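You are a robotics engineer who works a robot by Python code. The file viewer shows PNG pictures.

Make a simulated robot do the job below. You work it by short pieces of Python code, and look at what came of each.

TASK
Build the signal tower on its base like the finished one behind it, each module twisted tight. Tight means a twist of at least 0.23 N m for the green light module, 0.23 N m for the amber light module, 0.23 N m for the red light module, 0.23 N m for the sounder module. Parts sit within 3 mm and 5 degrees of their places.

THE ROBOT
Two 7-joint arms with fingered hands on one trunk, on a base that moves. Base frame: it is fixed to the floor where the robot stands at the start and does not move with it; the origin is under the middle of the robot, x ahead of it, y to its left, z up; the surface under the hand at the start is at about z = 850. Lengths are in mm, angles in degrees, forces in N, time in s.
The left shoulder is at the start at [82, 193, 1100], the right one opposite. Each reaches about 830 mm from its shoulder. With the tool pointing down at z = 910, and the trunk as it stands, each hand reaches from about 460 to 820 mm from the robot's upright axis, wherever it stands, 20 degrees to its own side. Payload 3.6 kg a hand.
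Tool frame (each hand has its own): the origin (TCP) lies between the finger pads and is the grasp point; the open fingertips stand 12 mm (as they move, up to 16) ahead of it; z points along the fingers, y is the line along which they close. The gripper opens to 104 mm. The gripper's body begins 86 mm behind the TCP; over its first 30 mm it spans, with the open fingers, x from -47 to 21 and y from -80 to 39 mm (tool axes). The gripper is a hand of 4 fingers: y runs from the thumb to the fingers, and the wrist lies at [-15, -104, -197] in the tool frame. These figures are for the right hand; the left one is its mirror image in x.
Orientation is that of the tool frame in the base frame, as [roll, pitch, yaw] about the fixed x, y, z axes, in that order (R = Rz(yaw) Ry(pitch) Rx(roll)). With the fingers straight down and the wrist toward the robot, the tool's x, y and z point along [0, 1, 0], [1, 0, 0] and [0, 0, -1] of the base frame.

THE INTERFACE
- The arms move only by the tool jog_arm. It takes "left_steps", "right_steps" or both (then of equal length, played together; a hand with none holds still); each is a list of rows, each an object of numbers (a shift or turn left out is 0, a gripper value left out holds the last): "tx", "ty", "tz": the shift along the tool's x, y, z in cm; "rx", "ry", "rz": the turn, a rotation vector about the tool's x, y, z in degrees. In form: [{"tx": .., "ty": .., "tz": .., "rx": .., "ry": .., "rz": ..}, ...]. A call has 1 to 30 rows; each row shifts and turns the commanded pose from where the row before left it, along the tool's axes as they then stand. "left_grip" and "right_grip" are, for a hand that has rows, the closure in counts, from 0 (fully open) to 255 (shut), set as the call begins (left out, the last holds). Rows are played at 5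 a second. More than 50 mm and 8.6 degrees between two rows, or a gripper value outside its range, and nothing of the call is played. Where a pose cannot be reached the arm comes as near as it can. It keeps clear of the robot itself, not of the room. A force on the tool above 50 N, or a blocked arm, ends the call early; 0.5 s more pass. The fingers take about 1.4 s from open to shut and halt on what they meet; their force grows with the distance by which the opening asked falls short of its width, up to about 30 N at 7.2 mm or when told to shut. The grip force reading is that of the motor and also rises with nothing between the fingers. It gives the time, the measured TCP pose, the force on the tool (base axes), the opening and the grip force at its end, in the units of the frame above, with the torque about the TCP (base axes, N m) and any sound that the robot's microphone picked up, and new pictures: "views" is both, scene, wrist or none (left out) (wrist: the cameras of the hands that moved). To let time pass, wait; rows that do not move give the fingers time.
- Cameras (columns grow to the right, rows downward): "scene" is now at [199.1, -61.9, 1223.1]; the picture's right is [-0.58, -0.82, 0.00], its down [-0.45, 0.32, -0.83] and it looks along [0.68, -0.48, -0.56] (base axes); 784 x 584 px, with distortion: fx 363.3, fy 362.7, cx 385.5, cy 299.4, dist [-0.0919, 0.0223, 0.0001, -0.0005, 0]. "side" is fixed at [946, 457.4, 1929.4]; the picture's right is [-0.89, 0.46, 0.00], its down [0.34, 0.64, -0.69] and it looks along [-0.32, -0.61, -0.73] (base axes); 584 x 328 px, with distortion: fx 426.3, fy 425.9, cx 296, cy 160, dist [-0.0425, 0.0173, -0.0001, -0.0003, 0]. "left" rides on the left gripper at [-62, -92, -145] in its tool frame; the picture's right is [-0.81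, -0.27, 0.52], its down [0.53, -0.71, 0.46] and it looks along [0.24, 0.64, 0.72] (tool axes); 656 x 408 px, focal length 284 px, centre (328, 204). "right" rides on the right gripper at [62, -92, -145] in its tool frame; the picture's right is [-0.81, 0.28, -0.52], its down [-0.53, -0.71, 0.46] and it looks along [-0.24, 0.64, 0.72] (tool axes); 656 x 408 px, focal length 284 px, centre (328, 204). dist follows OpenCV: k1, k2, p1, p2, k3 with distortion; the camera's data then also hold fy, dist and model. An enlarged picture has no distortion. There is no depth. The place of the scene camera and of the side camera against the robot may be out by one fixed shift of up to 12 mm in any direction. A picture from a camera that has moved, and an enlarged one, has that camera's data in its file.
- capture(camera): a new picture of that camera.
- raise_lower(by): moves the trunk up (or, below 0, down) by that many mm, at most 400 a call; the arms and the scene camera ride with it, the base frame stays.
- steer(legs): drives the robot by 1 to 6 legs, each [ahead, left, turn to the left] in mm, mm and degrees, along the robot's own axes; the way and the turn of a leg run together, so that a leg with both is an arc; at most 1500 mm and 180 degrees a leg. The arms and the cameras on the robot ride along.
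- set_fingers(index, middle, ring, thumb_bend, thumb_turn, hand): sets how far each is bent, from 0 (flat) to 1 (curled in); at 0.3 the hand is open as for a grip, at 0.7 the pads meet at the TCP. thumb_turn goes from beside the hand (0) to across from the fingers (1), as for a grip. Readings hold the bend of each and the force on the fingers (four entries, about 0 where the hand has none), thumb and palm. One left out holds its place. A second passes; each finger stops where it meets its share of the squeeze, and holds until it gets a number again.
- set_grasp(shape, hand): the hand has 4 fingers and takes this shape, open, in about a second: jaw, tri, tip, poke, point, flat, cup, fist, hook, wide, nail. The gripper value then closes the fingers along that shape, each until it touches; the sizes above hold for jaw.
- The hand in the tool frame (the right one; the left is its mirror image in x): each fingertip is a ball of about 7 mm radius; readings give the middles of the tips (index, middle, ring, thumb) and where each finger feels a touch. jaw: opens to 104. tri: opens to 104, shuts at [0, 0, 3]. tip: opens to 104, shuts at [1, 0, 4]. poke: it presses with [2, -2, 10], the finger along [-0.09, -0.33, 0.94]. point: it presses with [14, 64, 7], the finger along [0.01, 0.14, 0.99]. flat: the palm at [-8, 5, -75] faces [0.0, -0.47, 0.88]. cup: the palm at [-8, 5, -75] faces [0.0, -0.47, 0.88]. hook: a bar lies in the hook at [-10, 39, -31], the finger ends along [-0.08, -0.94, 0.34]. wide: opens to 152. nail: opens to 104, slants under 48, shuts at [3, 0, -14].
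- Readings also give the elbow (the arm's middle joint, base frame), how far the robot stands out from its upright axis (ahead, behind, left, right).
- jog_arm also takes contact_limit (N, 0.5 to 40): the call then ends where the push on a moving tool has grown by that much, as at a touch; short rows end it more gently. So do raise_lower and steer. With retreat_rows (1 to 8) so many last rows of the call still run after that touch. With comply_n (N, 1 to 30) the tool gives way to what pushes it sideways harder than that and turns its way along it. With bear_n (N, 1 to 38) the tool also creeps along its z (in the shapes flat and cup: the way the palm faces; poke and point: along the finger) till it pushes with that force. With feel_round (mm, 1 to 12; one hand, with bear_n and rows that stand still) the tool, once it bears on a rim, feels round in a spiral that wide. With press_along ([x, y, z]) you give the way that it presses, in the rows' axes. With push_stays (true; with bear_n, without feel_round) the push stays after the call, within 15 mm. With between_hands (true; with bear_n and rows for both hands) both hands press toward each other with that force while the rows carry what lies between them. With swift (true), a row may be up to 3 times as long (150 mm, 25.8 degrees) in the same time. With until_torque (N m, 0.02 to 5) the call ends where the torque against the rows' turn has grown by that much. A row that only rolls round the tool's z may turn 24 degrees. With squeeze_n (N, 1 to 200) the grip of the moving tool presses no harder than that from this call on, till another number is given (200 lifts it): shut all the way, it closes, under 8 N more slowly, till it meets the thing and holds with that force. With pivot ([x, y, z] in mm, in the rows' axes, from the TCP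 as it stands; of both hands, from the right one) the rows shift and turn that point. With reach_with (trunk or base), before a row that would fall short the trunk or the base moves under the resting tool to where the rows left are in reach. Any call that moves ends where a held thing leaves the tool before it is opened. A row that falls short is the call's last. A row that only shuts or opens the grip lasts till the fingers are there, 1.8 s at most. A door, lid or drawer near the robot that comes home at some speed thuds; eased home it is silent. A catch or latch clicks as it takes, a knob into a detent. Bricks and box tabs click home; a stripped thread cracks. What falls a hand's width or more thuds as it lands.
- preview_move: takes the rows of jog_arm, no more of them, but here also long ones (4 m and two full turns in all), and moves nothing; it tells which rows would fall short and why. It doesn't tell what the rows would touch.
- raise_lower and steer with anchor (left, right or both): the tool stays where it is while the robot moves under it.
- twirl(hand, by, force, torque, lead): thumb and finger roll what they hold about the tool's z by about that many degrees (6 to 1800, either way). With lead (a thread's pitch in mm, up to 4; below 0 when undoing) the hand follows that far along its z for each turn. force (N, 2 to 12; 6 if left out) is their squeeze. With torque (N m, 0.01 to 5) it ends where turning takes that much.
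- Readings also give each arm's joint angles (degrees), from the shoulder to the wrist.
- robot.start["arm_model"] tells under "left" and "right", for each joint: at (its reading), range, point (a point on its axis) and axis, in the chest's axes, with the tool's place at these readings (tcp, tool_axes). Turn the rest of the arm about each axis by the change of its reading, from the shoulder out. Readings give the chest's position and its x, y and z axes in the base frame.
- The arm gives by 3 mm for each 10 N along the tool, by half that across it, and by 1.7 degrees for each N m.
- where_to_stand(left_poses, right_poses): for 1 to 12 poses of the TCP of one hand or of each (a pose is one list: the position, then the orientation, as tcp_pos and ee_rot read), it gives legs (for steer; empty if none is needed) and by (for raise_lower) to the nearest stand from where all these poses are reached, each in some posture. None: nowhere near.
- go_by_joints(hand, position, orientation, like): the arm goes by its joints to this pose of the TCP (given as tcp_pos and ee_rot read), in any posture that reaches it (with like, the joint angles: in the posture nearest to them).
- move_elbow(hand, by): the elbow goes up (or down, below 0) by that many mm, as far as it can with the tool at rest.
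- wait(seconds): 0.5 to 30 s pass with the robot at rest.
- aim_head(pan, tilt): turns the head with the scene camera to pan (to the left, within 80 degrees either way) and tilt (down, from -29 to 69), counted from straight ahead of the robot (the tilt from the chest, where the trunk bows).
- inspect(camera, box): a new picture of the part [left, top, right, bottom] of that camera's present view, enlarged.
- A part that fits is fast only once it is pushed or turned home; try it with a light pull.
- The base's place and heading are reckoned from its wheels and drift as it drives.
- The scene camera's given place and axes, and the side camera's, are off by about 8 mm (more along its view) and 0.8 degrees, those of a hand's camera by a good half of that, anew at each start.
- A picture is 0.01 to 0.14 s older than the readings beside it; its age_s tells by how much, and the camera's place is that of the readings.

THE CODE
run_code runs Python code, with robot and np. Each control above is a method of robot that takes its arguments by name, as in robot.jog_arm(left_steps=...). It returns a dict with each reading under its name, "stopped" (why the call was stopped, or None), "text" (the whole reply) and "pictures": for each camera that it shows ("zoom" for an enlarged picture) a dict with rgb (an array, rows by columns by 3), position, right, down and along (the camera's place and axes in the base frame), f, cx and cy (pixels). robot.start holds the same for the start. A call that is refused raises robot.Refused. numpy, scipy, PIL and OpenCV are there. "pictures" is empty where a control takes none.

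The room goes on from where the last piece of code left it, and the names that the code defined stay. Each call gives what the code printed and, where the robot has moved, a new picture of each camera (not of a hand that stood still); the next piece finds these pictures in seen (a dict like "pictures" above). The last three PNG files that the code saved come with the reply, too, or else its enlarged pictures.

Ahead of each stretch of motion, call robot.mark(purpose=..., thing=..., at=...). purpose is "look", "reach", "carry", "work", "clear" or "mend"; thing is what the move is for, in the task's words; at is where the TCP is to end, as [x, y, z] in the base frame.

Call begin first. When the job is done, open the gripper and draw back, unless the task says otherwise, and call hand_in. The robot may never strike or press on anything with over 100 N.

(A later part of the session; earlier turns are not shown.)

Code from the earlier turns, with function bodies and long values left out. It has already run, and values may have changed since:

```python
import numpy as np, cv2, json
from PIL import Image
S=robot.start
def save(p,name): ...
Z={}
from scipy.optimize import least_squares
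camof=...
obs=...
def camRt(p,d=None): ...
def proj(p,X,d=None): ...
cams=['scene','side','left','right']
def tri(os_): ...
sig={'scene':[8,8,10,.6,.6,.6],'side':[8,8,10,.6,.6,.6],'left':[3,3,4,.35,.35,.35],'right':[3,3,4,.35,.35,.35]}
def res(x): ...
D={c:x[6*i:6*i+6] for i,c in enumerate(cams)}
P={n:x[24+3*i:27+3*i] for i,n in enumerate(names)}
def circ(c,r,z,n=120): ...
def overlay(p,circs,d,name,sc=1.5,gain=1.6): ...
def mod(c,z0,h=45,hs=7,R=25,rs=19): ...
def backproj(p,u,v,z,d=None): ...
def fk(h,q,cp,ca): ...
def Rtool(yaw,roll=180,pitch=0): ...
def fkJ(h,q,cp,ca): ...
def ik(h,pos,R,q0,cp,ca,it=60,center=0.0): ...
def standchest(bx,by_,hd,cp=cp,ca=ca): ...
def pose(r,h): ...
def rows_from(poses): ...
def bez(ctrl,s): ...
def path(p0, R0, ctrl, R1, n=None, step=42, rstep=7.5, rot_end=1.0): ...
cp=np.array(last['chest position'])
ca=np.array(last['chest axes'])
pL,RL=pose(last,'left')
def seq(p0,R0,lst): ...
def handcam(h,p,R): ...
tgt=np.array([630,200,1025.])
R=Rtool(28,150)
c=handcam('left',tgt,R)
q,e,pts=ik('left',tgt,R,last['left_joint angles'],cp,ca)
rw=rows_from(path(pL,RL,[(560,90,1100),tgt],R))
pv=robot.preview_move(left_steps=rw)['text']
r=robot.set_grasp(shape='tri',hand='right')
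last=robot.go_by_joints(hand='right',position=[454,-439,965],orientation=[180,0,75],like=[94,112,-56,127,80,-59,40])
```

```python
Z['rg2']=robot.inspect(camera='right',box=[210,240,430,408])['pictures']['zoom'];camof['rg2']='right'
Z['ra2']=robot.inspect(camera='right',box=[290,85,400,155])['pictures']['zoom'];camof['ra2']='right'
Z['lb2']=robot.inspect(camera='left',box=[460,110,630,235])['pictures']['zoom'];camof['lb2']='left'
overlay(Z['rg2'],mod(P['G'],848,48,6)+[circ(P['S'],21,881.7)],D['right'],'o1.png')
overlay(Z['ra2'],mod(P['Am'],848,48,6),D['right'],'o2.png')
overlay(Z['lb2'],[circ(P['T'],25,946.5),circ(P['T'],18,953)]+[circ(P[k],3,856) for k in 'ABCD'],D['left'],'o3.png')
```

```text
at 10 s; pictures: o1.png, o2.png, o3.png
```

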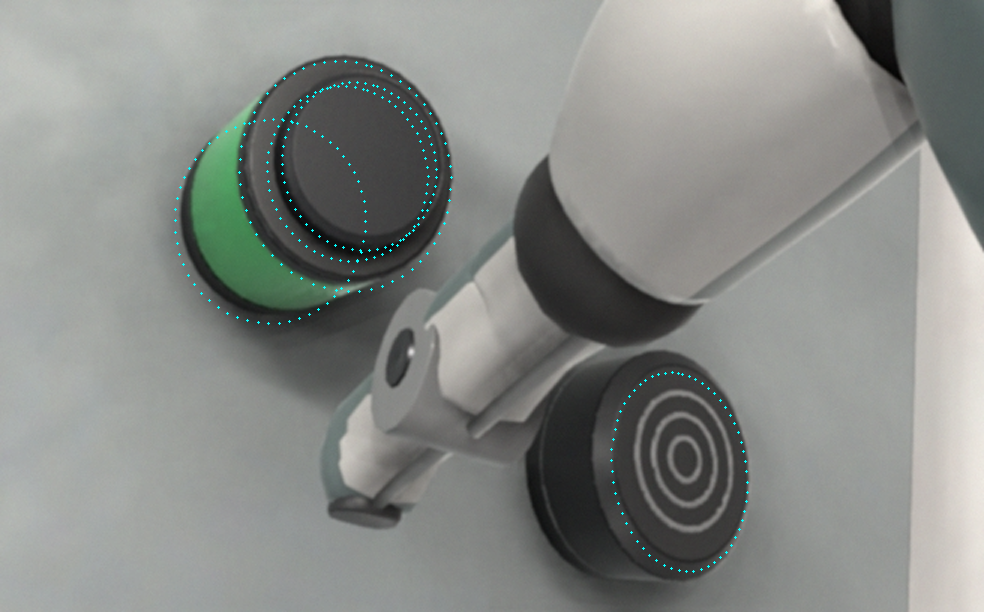

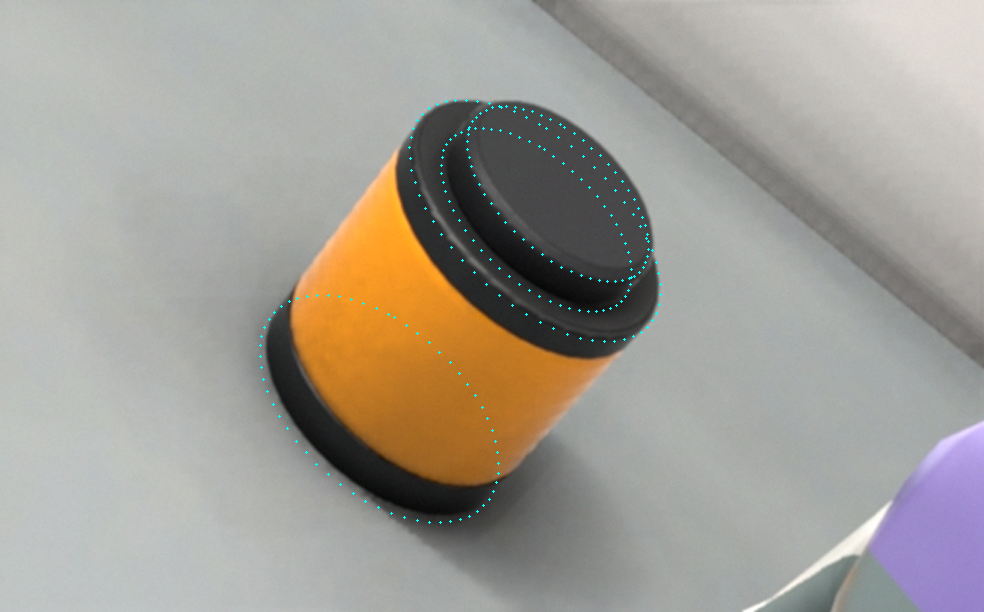

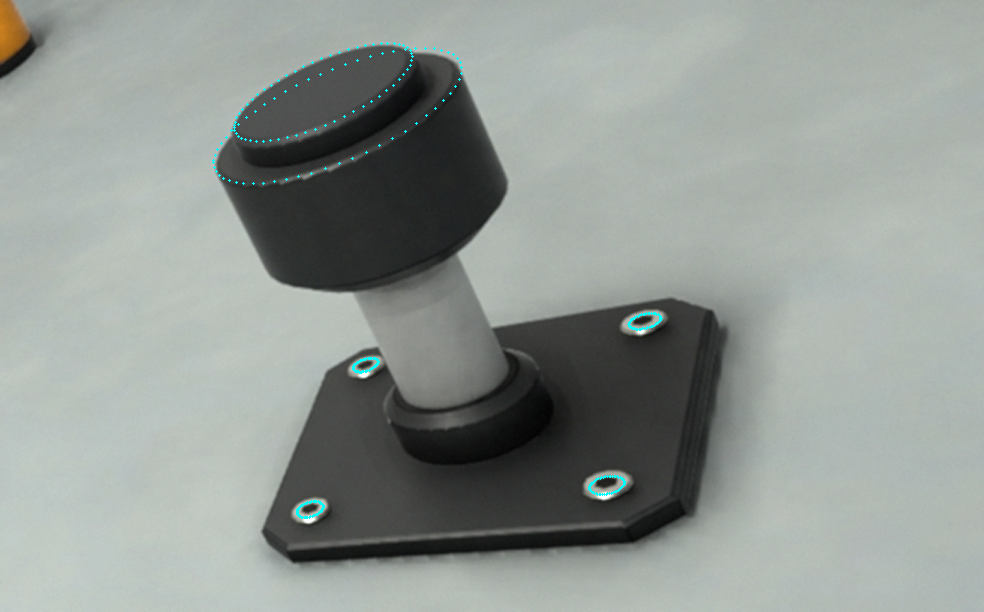

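```python
obs+= [('rg2','G',243,105),('rg2','S',456,306),('ra2','Am',374,124.5),('lb2','T',216,61),('lb2','A',206.5,340),('lb2','B',243,244),('lb2','C',428.5,214),('lb2','D',404.5,322)]
def grp(z): return (camof[z],)+tuple(np.round(Z[z]['position'],1))
def bundle(extra=None):
    global D,P,DG
    G=sorted(set(grp(o[0]) for o in obs if camof[o[0]]!='side'))
    nm=sorted(set(o[1] for o in obs))
    def un(x):
        D_={c:x[6*i:6*i+6] for i,c in enumerate(cams)}; P_={n:x[24+3*i:27+3*i] for i,n in enumerate(nm)}
        o=24+3*len(nm); E={g:x[o+6*i:o+6*i+6] for i,g in enumerate(G)}
        return D_,P_,E
    def res(x):
        D_,P_,E=un(x); r=[]
        for z,n,u,v in obs: r+=list((proj(Z[z],P_[n],D_[camof[z]]+E.get(grp(z),0))[0]-[u,v])/1.5)
        for c in cams: r+=list(D_[c]/sig[c])
        for g in G: r+=list(E[g]/[.6,.6,.6,.08,.08,.08])
        r+=[(P_['G'][2]-P_['R'][2])/.3,(P_['G'][2]-P_['Am'][2])/.3]+[(P_['A'][2]-P_[k][2])/.2 for k in 'BCD']
        m=(P_['A']+P_['B']+P_['C']+P_['D'])/4; r+=list((m-P_['T'])[:2]/.4)
        if extra: r+=extra(D_,P_)
        return np.array(r)
    x0=np.concatenate([D[c] for c in cams]+[P[n] for n in nm]+[np.zeros(6*len(G))])
    s=least_squares(res,x0); D,P,DG=un(s.x)
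    sd=np.sqrt(np.diag(np.linalg.inv(s.jac.T@s.jac)))
    print('cost',s.cost)
    for c in cams: print(c,D[c].round(2))
    for i,n in enumerate(nm): print(n,P[n].round(1),sd[24+3*i:27+3*i].round(1))
bundle()
```

```text
cost 9.38880142056081
scene [0.05 6.01 5.58 0.13 0.52 0.25]
side [ 5.21  2.43  2.38 -0.36  0.2  -0.12]
left [-1.07  0.67  0.6  -0.24 -0.05  0.15]
right [ 2.09  0.56 -1.06 -0.02 -0.39  0.13]
A [580.1 -25.5 856.1] [1.3 1.5 2.3]
Am [ 724.6 -504.9  902.1] [1.8 1.9 2.4]
B [564.2 -83.2 856. ] [1.3 1.5 2.3]
C [506.2 -67.2 856.1] [1.4 1.5 2.3]
D [522.2  -9.5 856.1] [1.4 1.6 2.3]
G [ 454.5 -440.3  902.2] [1.8 1.8 2.4]
R [ 792.2 -241.1  902.2] [1.6 1.5 2.4]
S [ 407.  -543.   881.6] [2.1 2.3 2.6]
ST [ 785.7   10.5 1124.9] [2.1 1.8 2.5]
T [542.8 -46.6 953. ] [1.3 1.5 2.2]
at 10 s; pictures: none, as the robot has not moved
```

```python
def brief(r,h='right'):
    print('t',r['t'],'stopped',r['stopped'])
    for k in ['tcp_pos','ee_rot','contact_force','torque','finger_gap','grasp_force','finger forces','fingertips','joint angles']: print('  ',k,r[h+'_'+k])
    known=('left_','right_','t:','trunk travel','robot x','stands out','chest','head pan')
    for l in r['text'].split('\n'):
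        if not l.startswith(known): print('  >',l)
cmd=(np.array([454,-439,965.]),Rtool(75))
def go(ctrl,R1,n=None,step=42,rot_end=1.0,check=True,**kw):
    global cmd,last
    ps=path(cmd[0],cmd[1],ctrl,R1,n=n,step=step,rot_end=rot_end); rw=rows_from(ps)
    if check:
        pv=robot.preview_move(right_steps=rw)['text']
        if not pv.startswith('every'): print('NOT MOVED',pv); return None
    last=robot.jog_arm(right_steps=rw,**kw); cmd=ps[-1]; brief(last); return last
robot.mark(purpose='reach',thing='green light module',at=[454.5,-440.3,886])
r=go([(454.5,-440.3,930),(454.5,-440.3,886)],Rtool(75),n=5,right_grip=60)
if r and not r['stopped'] and np.linalg.norm(r['right_contact_force'])<3:
    last=robot.jog_arm(right_steps=[{}],right_grip=255,squeeze_n=22); brief(last); print(last['text'])
```

```text
t 11.7 stopped stopped in row 5 (right hand): the force on the tool passed its limit at 56 N (the readings are from after the stop); the commanded pose is now the measured one
   tcp_pos [459.9, -439.9, 914.1]
   ee_rot [-178.2, -0.5, 75.4]
   contact_force [1.3, -1.4, 3.7]
   torque [0.08, 0.2, 0.03]
   finger_gap 77.5
   grasp_force 0.0
   finger forces [0.0, 0.0, 0.0, 0.1, 4.0, 0.0]
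   fingertips [[9.2, 46.0, 4.0], [-8.6, 45.7, 3.0], [-25.0, -7.1, -54.5], [-0.2, -49.4, 3.0]]
   joint angles [86.4, 110.4, -59.6, 126.2, 73.9, -51.3, 43.3]
  > right joints allow a turn about the tool's z of: [70.0, -200.0]
  > stops so far: 1, the hardest at 56 N
  > stopped in row 5 (right hand): the force on the tool passed its limit at 56 N (the readings are from after the stop); the commanded pose is now the measured one
at 12 s; hardest force stop 56 N; pictures: scene, right, side
```

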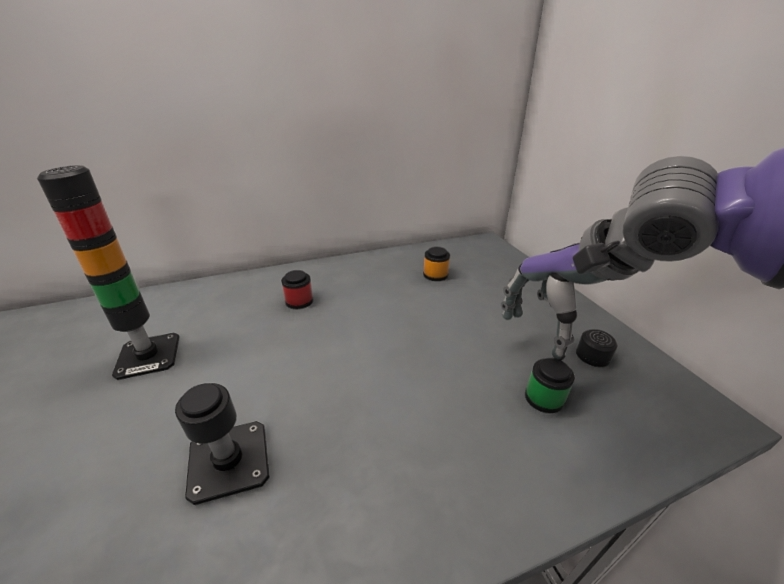

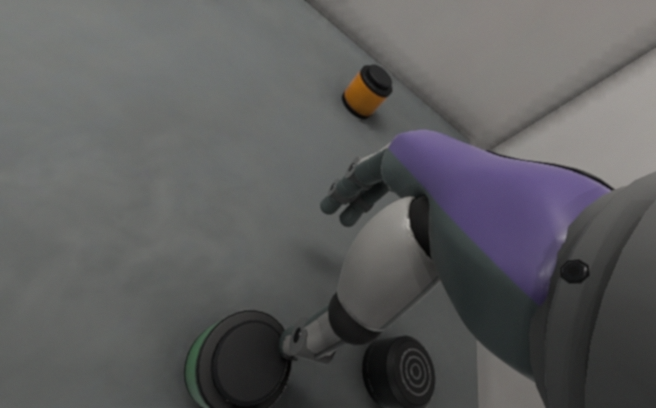

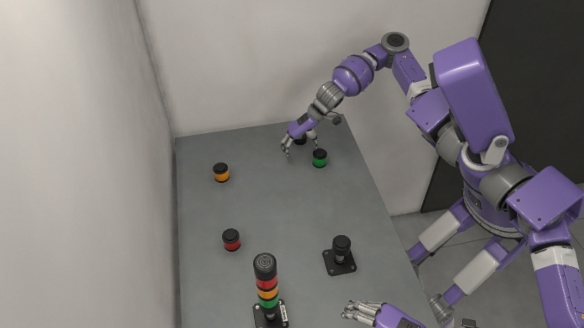

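```python
print(last['text'])
ps=path(np.array([454,-439,965.]),Rtool(75),[(454.5,-440.3,930),(454.5,-440.3,886)],Rtool(75),n=5)
for x_ in rows_from(ps): print({k:round(v,3) for k,v in x_.items()})
za=robot.inspect(camera='scene',box=[480,270,680,420])['pictures']['zoom']
zb=robot.inspect(camera='side',box=[260,105,360,180])['pictures']['zoom']
zc=robot.inspect(camera='left',box=[520,0,656,100])['pictures']['zoom']
```

```text
t: 11.7
left_tcp_pos: [631.1, 200.5, 1024.0]
left_ee_rot: [150.1, -0.1, 28.1]
left_contact_force: [0.3, -0.3, 0.5]
left_torque: [-0.02, -0.01, -0.01]
left_finger_gap: 103.6
left_grasp_force: 0.2
left_shape: jaw
left_bend: [0.3, 0.3, 0.3, 0.3, 0.97]
left_finger forces: [0.0, 0.1, 0.0, 0.1, 0.0, 0.1]
left_fingertips: [[-5.6, 58.4, 3.4], [11.3, 59.5, 4.0], [28.3, 60.0, 0.1], [-0.4, -59.3, 1.8]]
left_joint angles: [92.6, 61.0, -40.0, 94.2, 117.3, -59.2, -40.9]
left_elbow: [298.5, 455.6, 1034.4]
right_tcp_pos: [459.9, -439.9, 914.1]
right_ee_rot: [-178.2, -0.5, 75.4]
right_contact_force: [1.3, -1.4, 3.7]
right_torque: [0.08, 0.2, 0.03]
right_finger_gap: 77.5
right_grasp_force: 0.0
right_shape: tri
right_bend: [0.4, 0.4, 0.95, 0.4, 0.98]
right_finger forces: [0.0, 0.0, 0.0, 0.1, 4.0, 0.0]
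right_fingertips: [[9.2, 46.0, 4.0], [-8.6, 45.7, 3.0], [-25.0, -7.1, -54.5], [-0.2, -49.4, 3.0]]
right_touch: [-, -, -, [4.1, -55.4, 9.8]]
right_joint angles: [86.4, 110.4, -59.6, 126.2, 73.9, -51.3, 43.3]
right_elbow: [86.9, -493.9, 1162.2]
right joints allow a turn about the tool's z of: [70.0, -200.0]
trunk travel left (down, up): [-331.0, 205.0]
robot x, y, heading: [65.6, 1.4, 0.2]
stands out: [628.0, 278.0, 530.0, 564.0]
chest position: [126.0, -0.0, 1111.2]
chest axes: [[0.8417, -0.0003, -0.5399], [0.0003, 1.0, -0.0001], [0.5399, -0.0001, 0.8417]]
head pan, tilt: [-35.2, 33.8]
stops so far: 1, the hardest at 56 N
stopped in row 5 (right hand): the force on the tool passed its limit at 56 N (the readings are from after the stop); the commanded pose is now the measured one
{'tx': -0.037, 'ty': 0.027, 'tz': 1.276, 'rx': 0.0, 'ry': 0.0, 'rz': 0.0}
{'tx': -0.037, 'ty': 0.027, 'tz': 1.731, 'rx': 0.0, 'ry': 0.0, 'rz': 0.0}
{'tx': -0.025, 'ty': 0.018, 'tz': 1.884, 'rx': 0.0, 'ry': 0.0, 'rz': 0.0}
{'tx': -0.012, 'ty': 0.009, 'tz': 1.732, 'rx': 0.0, 'ry': 0.0, 'rz': 0.0}
{'tx': -0.002, 'ty': 0.002, 'tz': 1.277, 'rx': 0.0, 'ry': 0.0, 'rz': 0.0}
at 12 s; pictures: 053_zoom.png, 054_zoom.png, 055_zoom.png
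```

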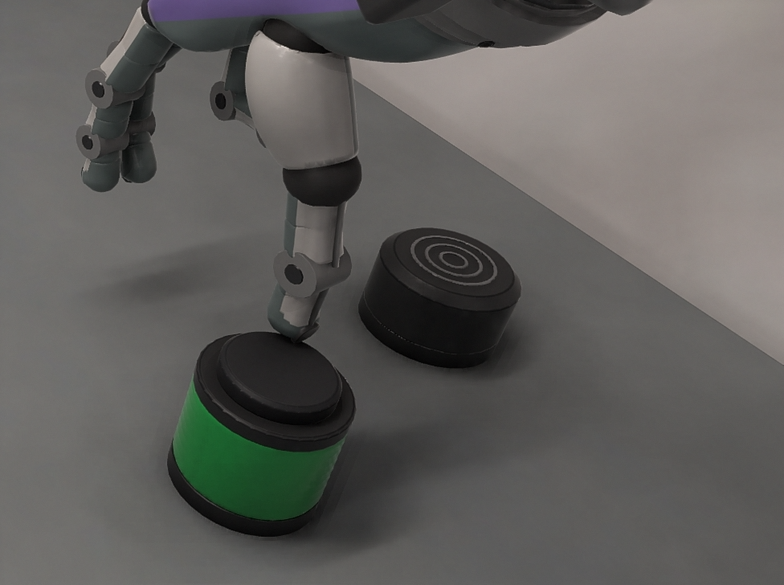

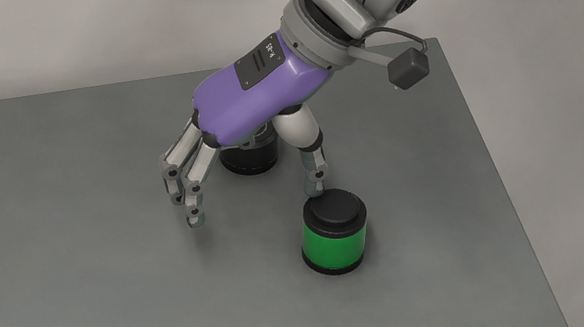

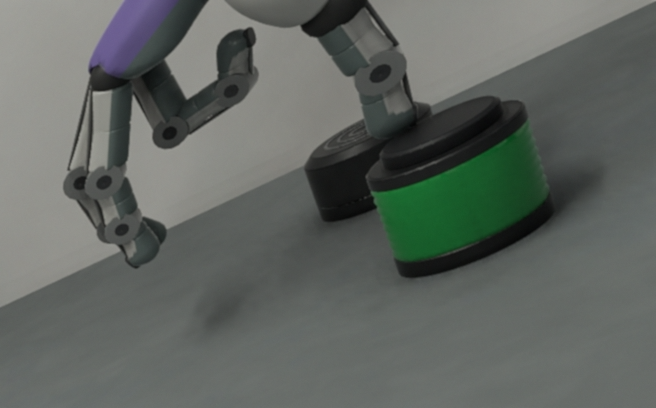

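```python
G2=tri([(za,281,370,D['scene']),(zb,335,206,D['side']),(zc,443,128,D['left'])]);print(G2)
print(backproj(za,281,370,902.2,D['scene']),backproj(zb,335,206,902.2,D['side']),backproj(za,453,261,881.6,D['scene']))
zr=robot.inspect(camera='right',box=[160,285,360,408])['pictures']['zoom']
overlay(zr,mod(G2,848,48,6),D['right'],'o1.png')
overlay(za,mod(G2,848,48,6)+[circ(P['S'],21,881.7)],D['scene'],'o2.png')
sc=robot.capture(camera='scene')['pictures']['scene']
overlay(sc,[circ(P[k],18,902.2,24) for k in ('R','Am')]+[circ(P['T'],18,953,24),circ(P['ST'],21,1125,24)],D['scene'],'o3.png',gain=1.3)
```

```text
[ 400.12194671 -411.29251211  900.21574145]
[ 400.29323942 -410.8774793   902.2       ] [ 401.43318362 -408.92415603  902.2       ] [ 406.59806075 -542.99321131  881.6       ]
at 12 s; pictures: o1.png, o2.png, o3.png
```

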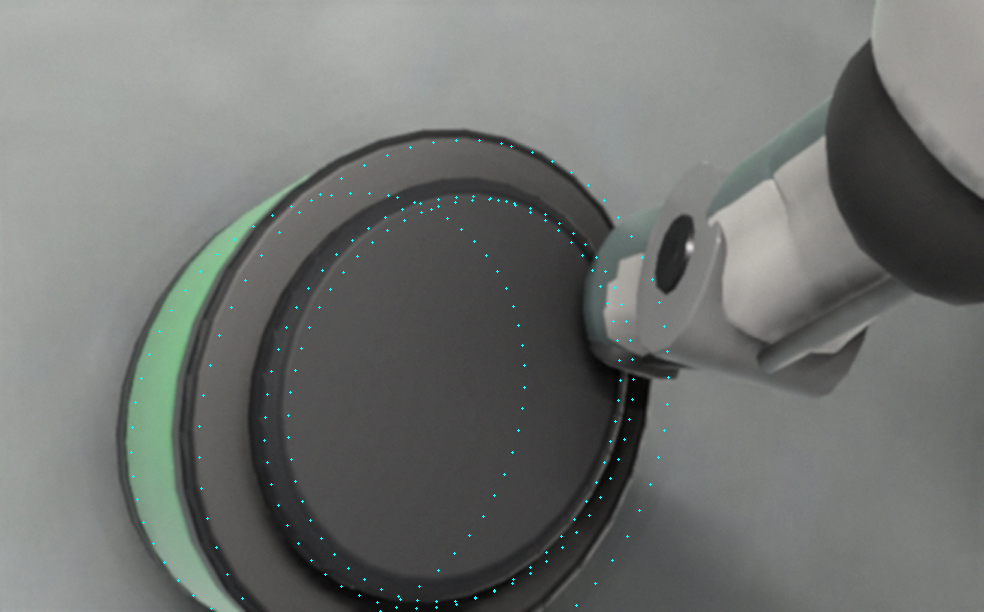

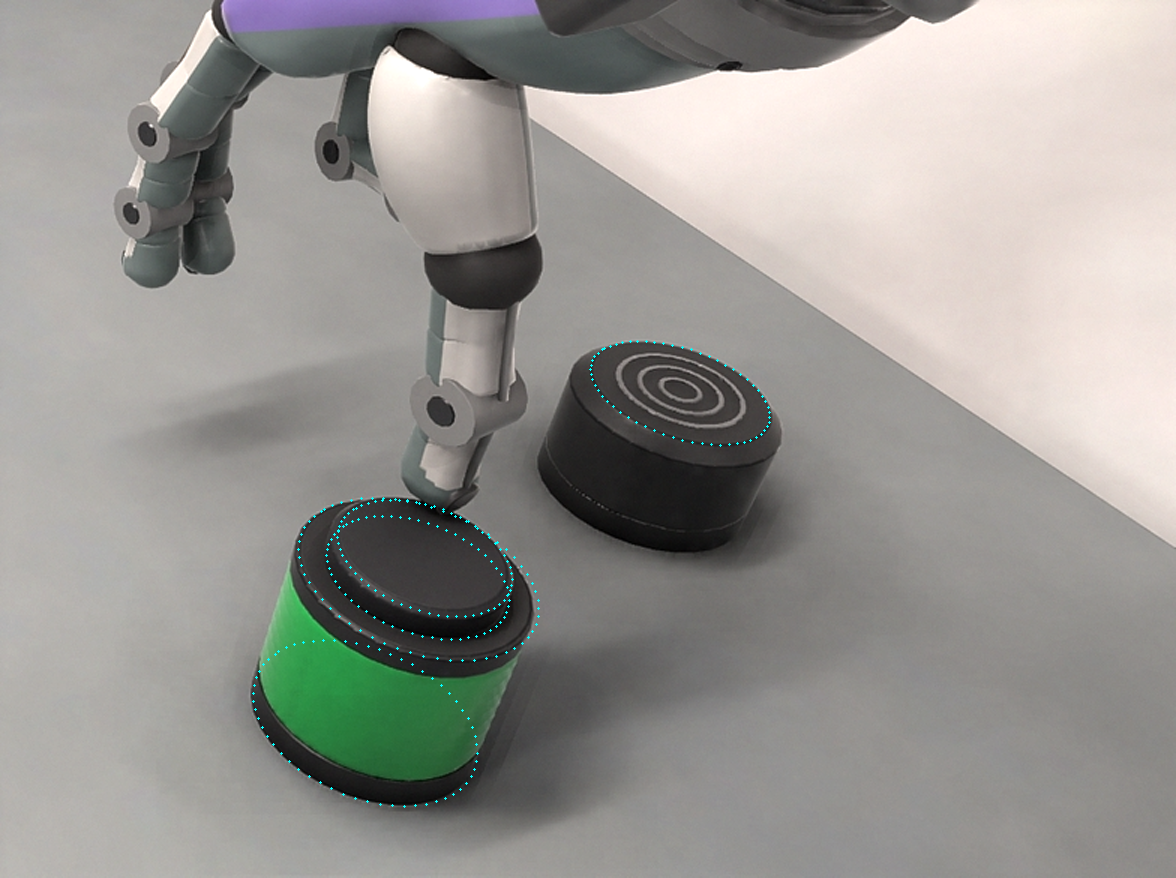

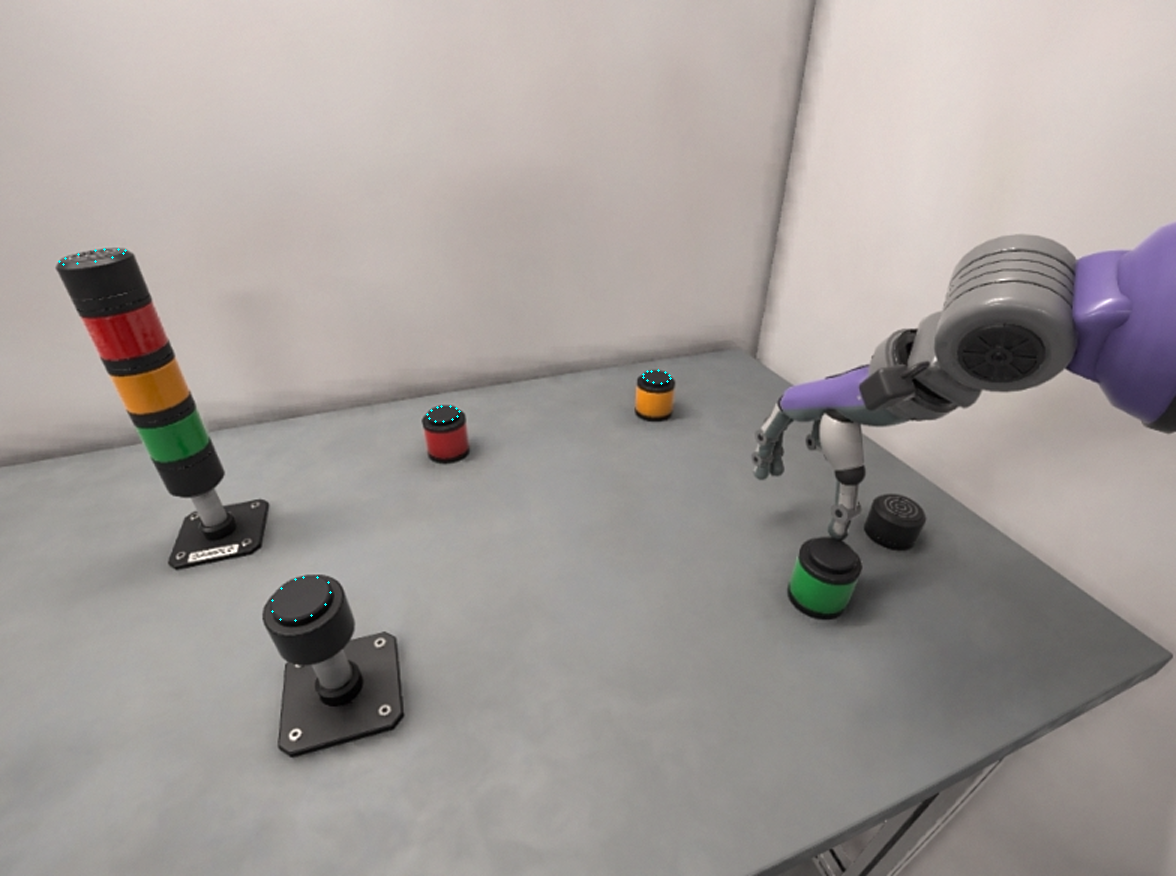

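```python
cmd=pose(last,'right')
robot.mark(purpose='mend',thing='green light module',at=[400.5,-410,924])
r=go([(460,-440,945),(400.5,-410,950),(400.5,-410,924)],Rtool(90),n=6,right_grip=50)
zr=robot.inspect(camera='right',box=[200,170,420,330])['pictures']['zoom']
overlay(zr,mod([400.5,-410],848.5,48,6),D['right'],'o1.png')
```

```text
t 13.3 stopped None
   tcp_pos [402.0, -409.6, 922.4]
   ee_rot [178.6, 0.6, 90.0]
   contact_force [-0.6, 0.4, -0.2]
   torque [-0.01, 0.03, 0.01]
   finger_gap 86.3
   grasp_force 0.0
   finger forces [0.0, 0.0, 0.0, 0.0, 0.0, 0.0]
   fingertips [[8.9, 47.9, 4.0], [-8.8, 49.0, 3.8], [-25.0, -7.1, -54.5], [0.3, -49.8, 4.3]]
   joint angles [92.1, 124.5, -68.4, 137.0, 83.4, -38.6, 23.3]
  > right joints allow a turn about the tool's z of: [20.0, -140.0]
  > stops so far: 1, the hardest at 56 N
at 13 s; pictures: scene, right, side, o1.png
```

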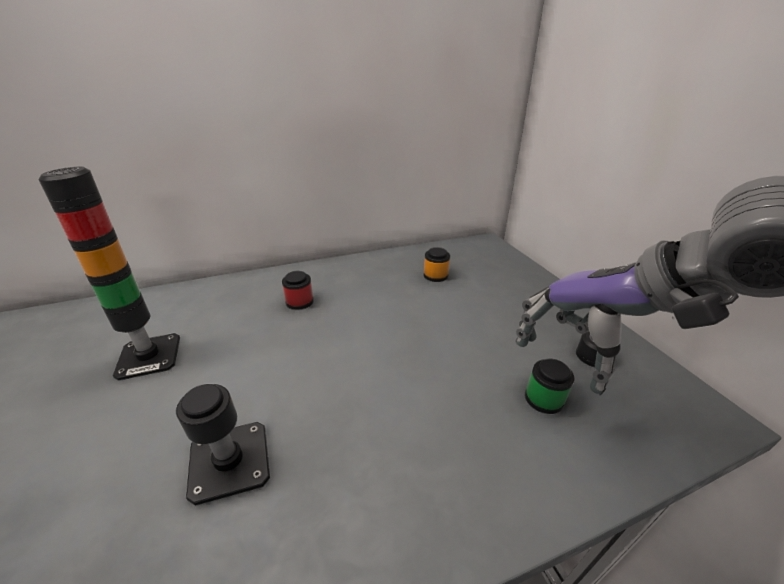

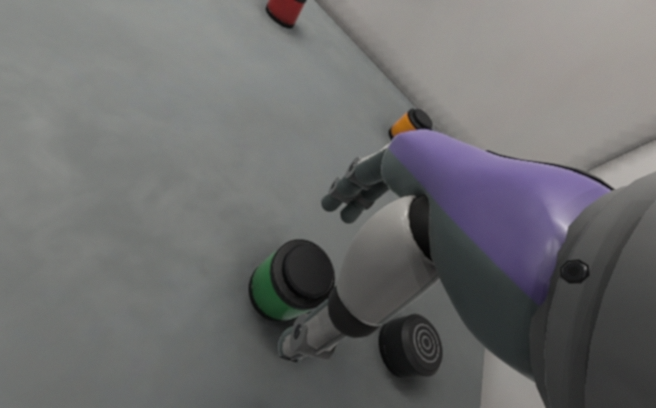

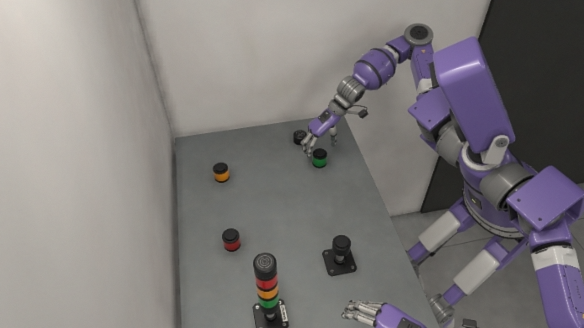

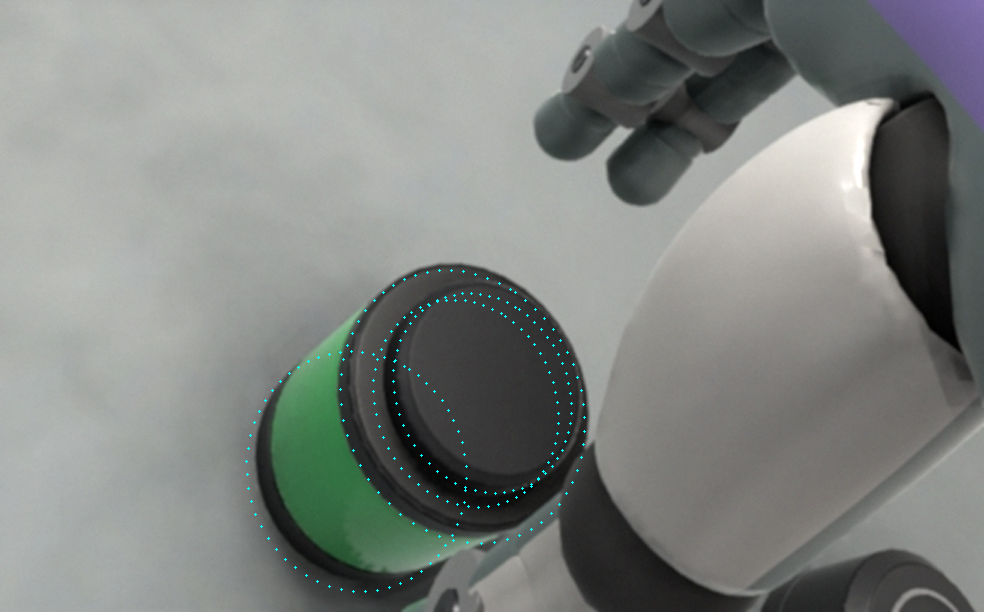

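```python
g=backproj(zr,326,253,902.5,D['right']);print(g)
gx=(g[:2]+np.array([400.5,-410]))/2
cmd=pose(last,'right')
robot.mark(purpose='reach',thing='green light module',at=[gx[0],gx[1],886])
r=go([(gx[0],gx[1],905),(gx[0],gx[1],886)],Rtool(90),n=4,contact_limit=6)
if r and not r['stopped']:
    last=robot.jog_arm(right_steps=[{}],right_grip=255,squeeze_n=22); brief(last); print(last['right_touch'])
```

```text
[ 402.36056279 -410.04805549  902.5       ]
t 15.2 stopped None
   tcp_pos [401.1, -410.4, 884.1]
   ee_rot [-180.0, -0.4, 89.9]
   contact_force [0.1, 0.4, 0.1]
   torque [-0.02, -0.04, 0.0]
   finger_gap 86.3
   grasp_force 0.0
   finger forces [0.0, 0.0, 0.0, 0.0, 0.0, 0.0]
   fingertips [[8.9, 47.9, 4.0], [-8.8, 49.0, 3.8], [-25.0, -7.1, -54.5], [0.3, -49.8, 4.3]]
   joint angles [89.9, 121.6, -74.1, 135.8, 76.3, -34.6, 27.0]
  > right joints allow a turn about the tool's z of: [30.0, -150.0]
  > stops so far: 1, the hardest at 56 N
t 17.3 stopped None
   tcp_pos [401.0, -410.4, 884.1]
   ee_rot [-180.0, -0.4, 89.9]
   contact_force [0.4, 0.2, 0.4]
   torque [-0.02, -0.01, -0.01]
   finger_gap 42.5
   grasp_force 21.9
   finger forces [7.2, 6.4, 0.1, 0.1, 13.8, 0.0]
   fingertips [[9.5, 27.1, 3.5], [-8.6, 25.5, 3.8], [-25.0, -7.0, -56.4], [0.0, -31.8, 3.3]]
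   joint angles [89.9, 121.7, -74.1, 135.8, 76.3, -34.6, 27.0]
  > right joints allow a turn about the tool's z of: [30.0, -150.0]
  > stops so far: 1, the hardest at 56 N
[[7.8, 21.6, 4.4], [-7.3, 21.5, 3.5], None, [1.6, -26.7, 2.2]]
at 17 s; pictures: scene, right, side
```

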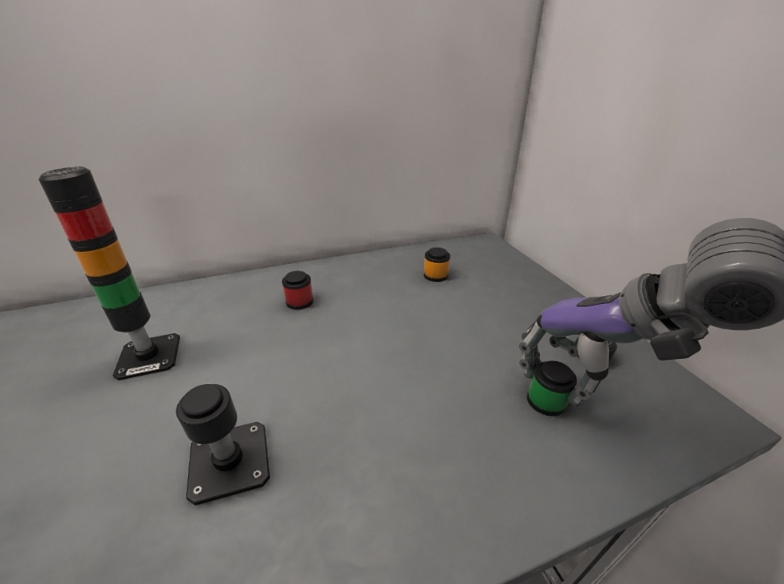

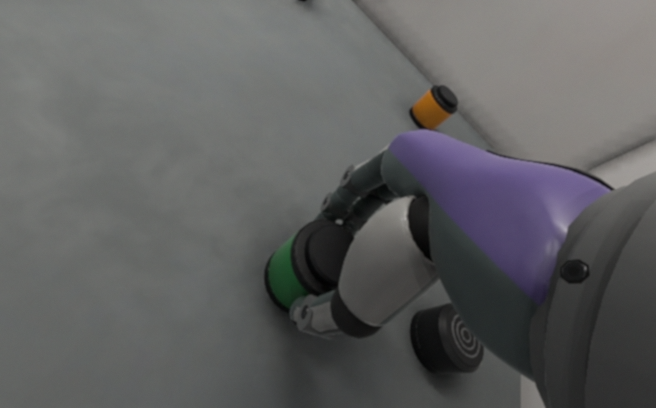

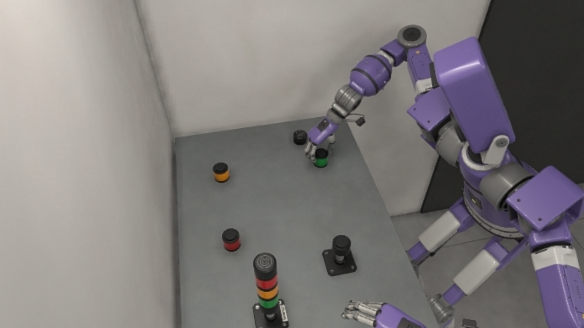

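```python
cmd=pose(last,'right')
off=np.array([0.3,-2.2,0])
def tcp_for(c,z,yaw,off_):
    R=Rtool(yaw); p=np.array([c[0],c[1],z])-R@np.array([off_[0],off_[1],0]); return p
Y0=150
tg=tcp_for(P['T'],1000,Y0,off)
print(robot.preview_move(right_steps=seq(cmd[0],cmd[1],[(420,-380,980,100),(500,-200,1030,130),(*tg,Y0),(543,-46,982,Y0),(543,-46,982,120),(543,-46,982,90),(543,-46,982,70),(543,-46,982,55)]))['text'])
robot.mark(purpose='carry',thing='green light module',at=tg.tolist())
r=go([(401,-410,1010),(tg[0]-20,tg[1]-60,1075),tg],Rtool(Y0))
```

```text
every row is in reach
right fingertips at the last pose, as now bent (base frame): [[570.0, -54.0, 978.0], [559.0, -68.0, 978.0], [523.0, -62.0, 1040.0], [516.0, -28.0, 980.0]]
t 20.6 stopped None
   tcp_pos [543.5, -45.0, 1000.1]
   ee_rot [-179.9, -0.6, 150.2]
   contact_force [0.3, -0.1, 0.4]
   torque [0.0, 0.0, -0.02]
   finger_gap 37.6
   grasp_force 21.7
   finger forces [11.5, 10.9, 0.0, 0.0, 21.5, 0.0]
   fingertips [[9.0, 25.7, 3.6], [-9.3, 24.9, 4.2], [-25.4, -5.3, -64.6], [-0.4, -30.7, 2.7]]
   joint angles [105.5, 36.4, -48.4, 113.0, 82.3, -87.3, 9.3]
  > right joints allow a turn about the tool's z of: [190.0, -170.0]
  > stops so far: 1, the hardest at 56 N
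at 21 s; pictures: scene, right, side
```

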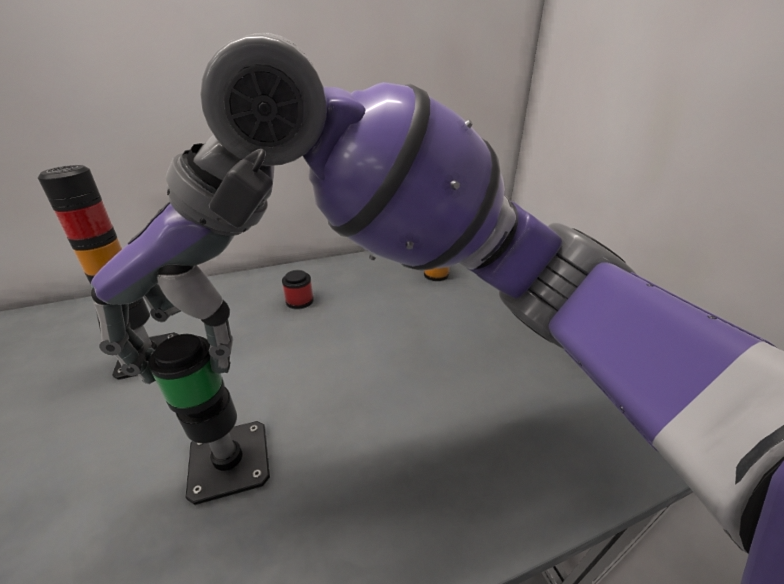

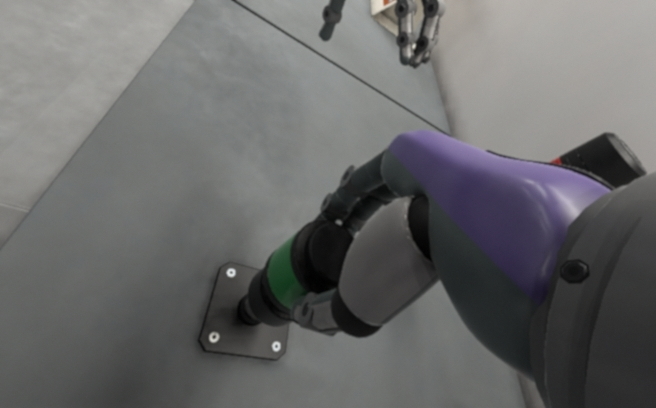

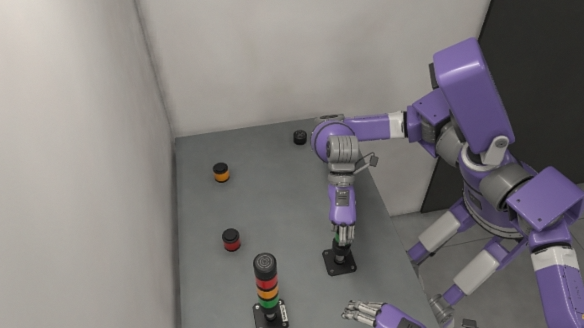

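```python
zs=robot.inspect(camera='scene',box=[125,325,275,450])['pictures']['zoom']
zl=robot.inspect(camera='left',box=[430,60,590,180])['pictures']['zoom']
zr=robot.inspect(camera='right',box=[190,205,390,365])['pictures']['zoom']
pt,Rt=pose(last,'right'); mc=pt+Rt@off; print(mc)
bs=[circ(P['T'],25,946.5),circ(P['T'],25,918.5)]
for z_,c_,n_ in ((zs,'scene','o1.png'),(zl,'left','o2.png'),(zr,'right','o3.png')):
    overlay(z_,bs+mod(mc,mc[2]-35.5,48,6),D[c_],n_,gain=2.0)
```

```text
[ 542.14637848  -46.76001706 1000.10698105]
at 21 s; pictures: o1.png, o2.png, o3.png
```

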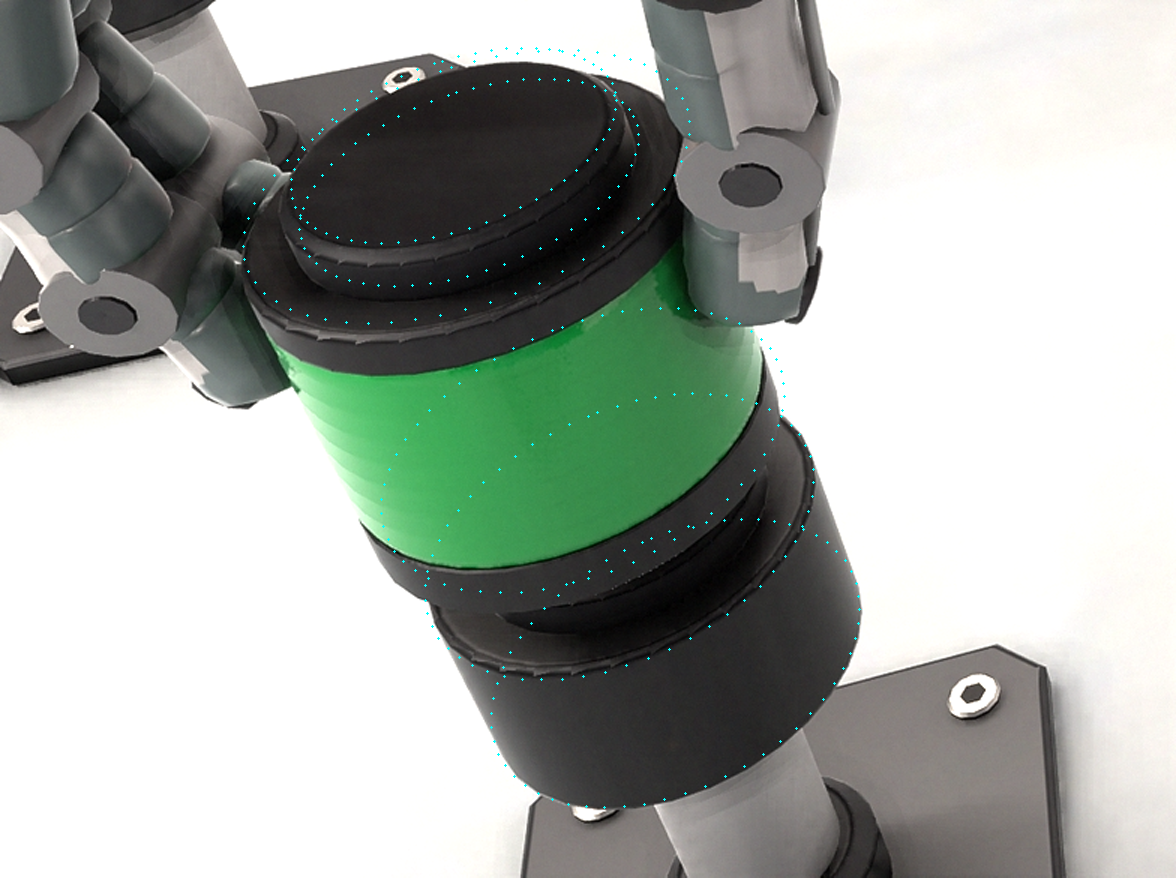

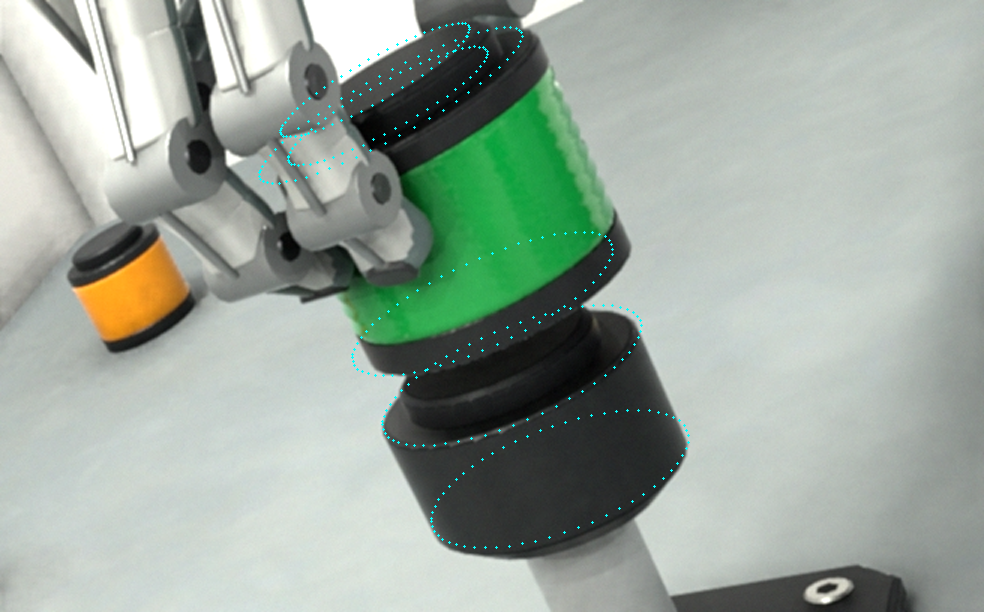

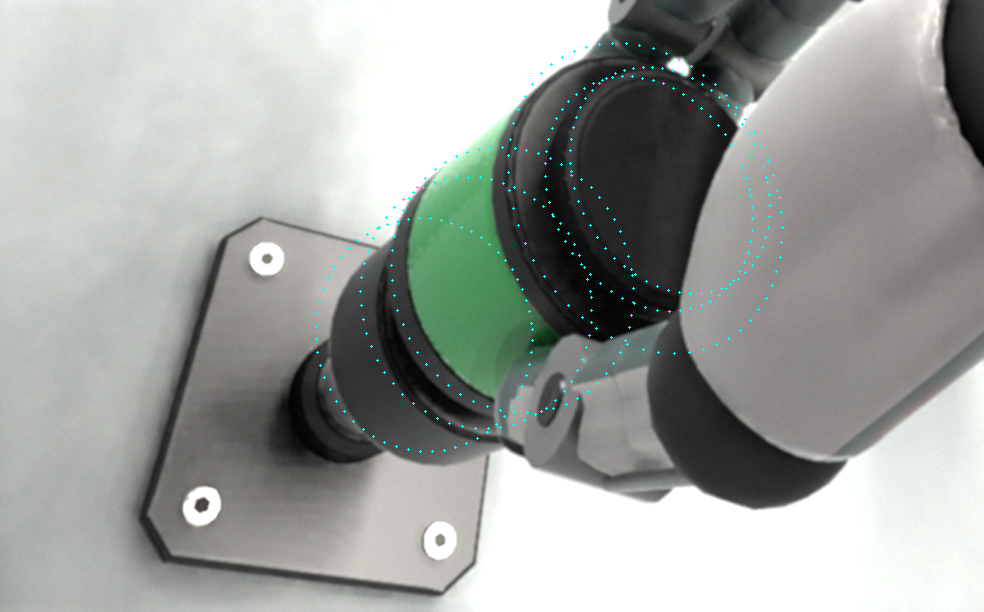

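```python
from scipy.ndimage import gaussian_filter, map_coordinates
def frame(tilt):
    a=np.array([np.tan(np.radians(tilt[0])),np.tan(np.radians(tilt[1])),1]);a/=np.linalg.norm(a)
    e1=np.cross([0,1,0],a);e1/=np.linalg.norm(e1);return e1,np.cross(a,e1),a
def feat(p,d,c,tilt,kind,*a):
    e1,e2,ax=frame(tilt); t=camRt(p,d)[1]; v=t-c; a0=np.arctan2(v@e2,v@e1); dist=np.hypot(v@e1,v@e2)
    if kind=='arc':
        r,h,lo,hi=a; an=a0+np.radians(np.linspace(lo,hi,max(4,int((hi-lo)/6))))
        return c+h*ax+r*(np.outer(np.cos(an),e1)+np.outer(np.sin(an),e2))
    r,h0,h1,side=a; an=a0+side*np.arccos(r/dist)
    return c+np.outer(np.linspace(h0,h1,max(4,int(abs(h1-h0)/1.5))),ax)+r*(np.cos(an)*e1+np.sin(an)*e2)
def edgefit(views,objs,feats,wins=(14,8,5,4),show=True,tiltsig=1.5,gain=2.0):
    # objs: name -> dict(c, free); feats: (view, obj, kind, args...) ; each view gets a free 2-D aim offset, set by the fixed objects
    free=[k for k in objs if objs[k].get('free')]; nv=len(views)
    ims=[gaussian_filter(np.sqrt(np.asarray(v[0]['rgb']).astype(float)+2),(1.0,1.0,0)) for v in views]
    def un(x):
        Ds=[views[i][1]+np.r_[0,0,0,x[2*i],x[2*i+1],0] for i in range(nv)]
        O={k:(np.array(objs[k]['c'],float),np.zeros(2)) for k in objs}
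        for j,k in enumerate(free): y=x[2*nv+5*j:2*nv+5*j+5]; O[k]=(O[k][0]+y[:3],y[3:])
        return Ds,O
    def curves(x):
        Ds,O=un(x); return [proj(views[f[0]][0],feat(views[f[0]][0],Ds[f[0]],*O[f[1]],*f[2:]),Ds[f[0]]) for f in feats]
    x=np.zeros(2*nv+5*len(free))
    for w in wins:
        tg=[]
        for f,uv in zip(feats,curves(x)):
            tn=np.gradient(uv,axis=0);tn/=np.linalg.norm(tn,axis=1)[:,None];nr=np.stack([-tn[:,1],tn[:,0]],1)
            ss=np.arange(-w,w+.01,.25); q=uv[:,None]+ss[None,:,None]*nr[:,None]
            pr=np.stack([map_coordinates(ims[f[0]][...,ch],[q[...,1],q[...,0]],order=1,mode='nearest') for ch in range(3)],-1)
            g=np.linalg.norm(np.gradient(pr,axis=1),axis=2)*4*np.exp(-(ss/w)**2*.5); k=g.argmax(1); gm=g.max(1)
            tg.append((uv+ss[k][:,None]*nr,nr,np.clip(gm/0.5,0,1)*((k>0)&(k<len(ss)-1))))
        def res(x):
            r=[((uv-t[0])*t[1]).sum(1)*t[2] for uv,t in zip(curves(x),tg)]
            r.append(x[:2*nv]/0.5)
            for j in range(len(free)): r.append(x[2*nv+5*j+3:2*nv+5*j+5]/tiltsig)
            return np.concatenate(r)
        s=least_squares(res,x,loss='soft_l1',f_scale=1.0); x=s.x
    Ds,O=un(x)
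    if show:
        for i,v in enumerate(views):
            sc=1.5; im=cv2.resize(np.clip(np.asarray(v[0]['rgb']).astype(float)*gain,0,255).astype(np.uint8),None,fx=sc,fy=sc,interpolation=cv2.INTER_CUBIC)
            for f,uv in zip(feats,curves(x)):
                if f[0]==i:
                    for q in (uv+.5)*sc-.5: cv2.circle(im,(int(round(q[0])),int(round(q[1]))),1,(255,0,255),-1)
            Image.fromarray(im).save(f'o{i+1}.png')
    print('median res px',np.median(np.abs(s.fun)).round(2),'aim',x[:2*nv].round(2))
    return O
def basef(v): return [(v,'b','sil',25,-26,-3,1),(v,'b','sil',25,-26,-3,-1),(v,'b','arc',25,-28,-80,-25),(v,'b','arc',25,-28,25,80)]
feats=basef(0)+basef(1)[:2]+[(1,'b','arc',25,-28,-85,-60),(1,'b','arc',25,-28,60,85)]+[
 (0,'m','arc',24.8,7,-80,80),(0,'m','arc',24.8,42,-70,50),(0,'m','sil',25,1,6,1),(0,'m','sil',25,1,6,-1),(0,'m','sil',24.8,9,26,-1),
 (1,'m','arc',24.8,7,-80,80),(1,'m','arc',24.8,42,-10,80),(1,'m','sil',25,1,6,1),(1,'m','sil',25,1,6,-1),(1,'m','sil',24.8,9,40,1),(1,'m','sil',25,43,47,1)]
O=edgefit([(zs,D['scene']),(zl,D['left'])],{'b':dict(c=[P['T'][0],P['T'][1],947]),'m':dict(c=[mc[0]-2,mc[1],964],free=1)},feats)
print(O)
```

```text
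median res px 0.89 aim [-0.04  0.06 -0.3   0.03]
{'b': (array([542.76786351, -46.55795003, 947.        ]), array([0., 0.])), 'm': (array([539.84568584, -45.24261234, 966.19317753]), array([-1.39721125, -0.34912597]))}
at 21 s; pictures: o1.png, o2.png
```

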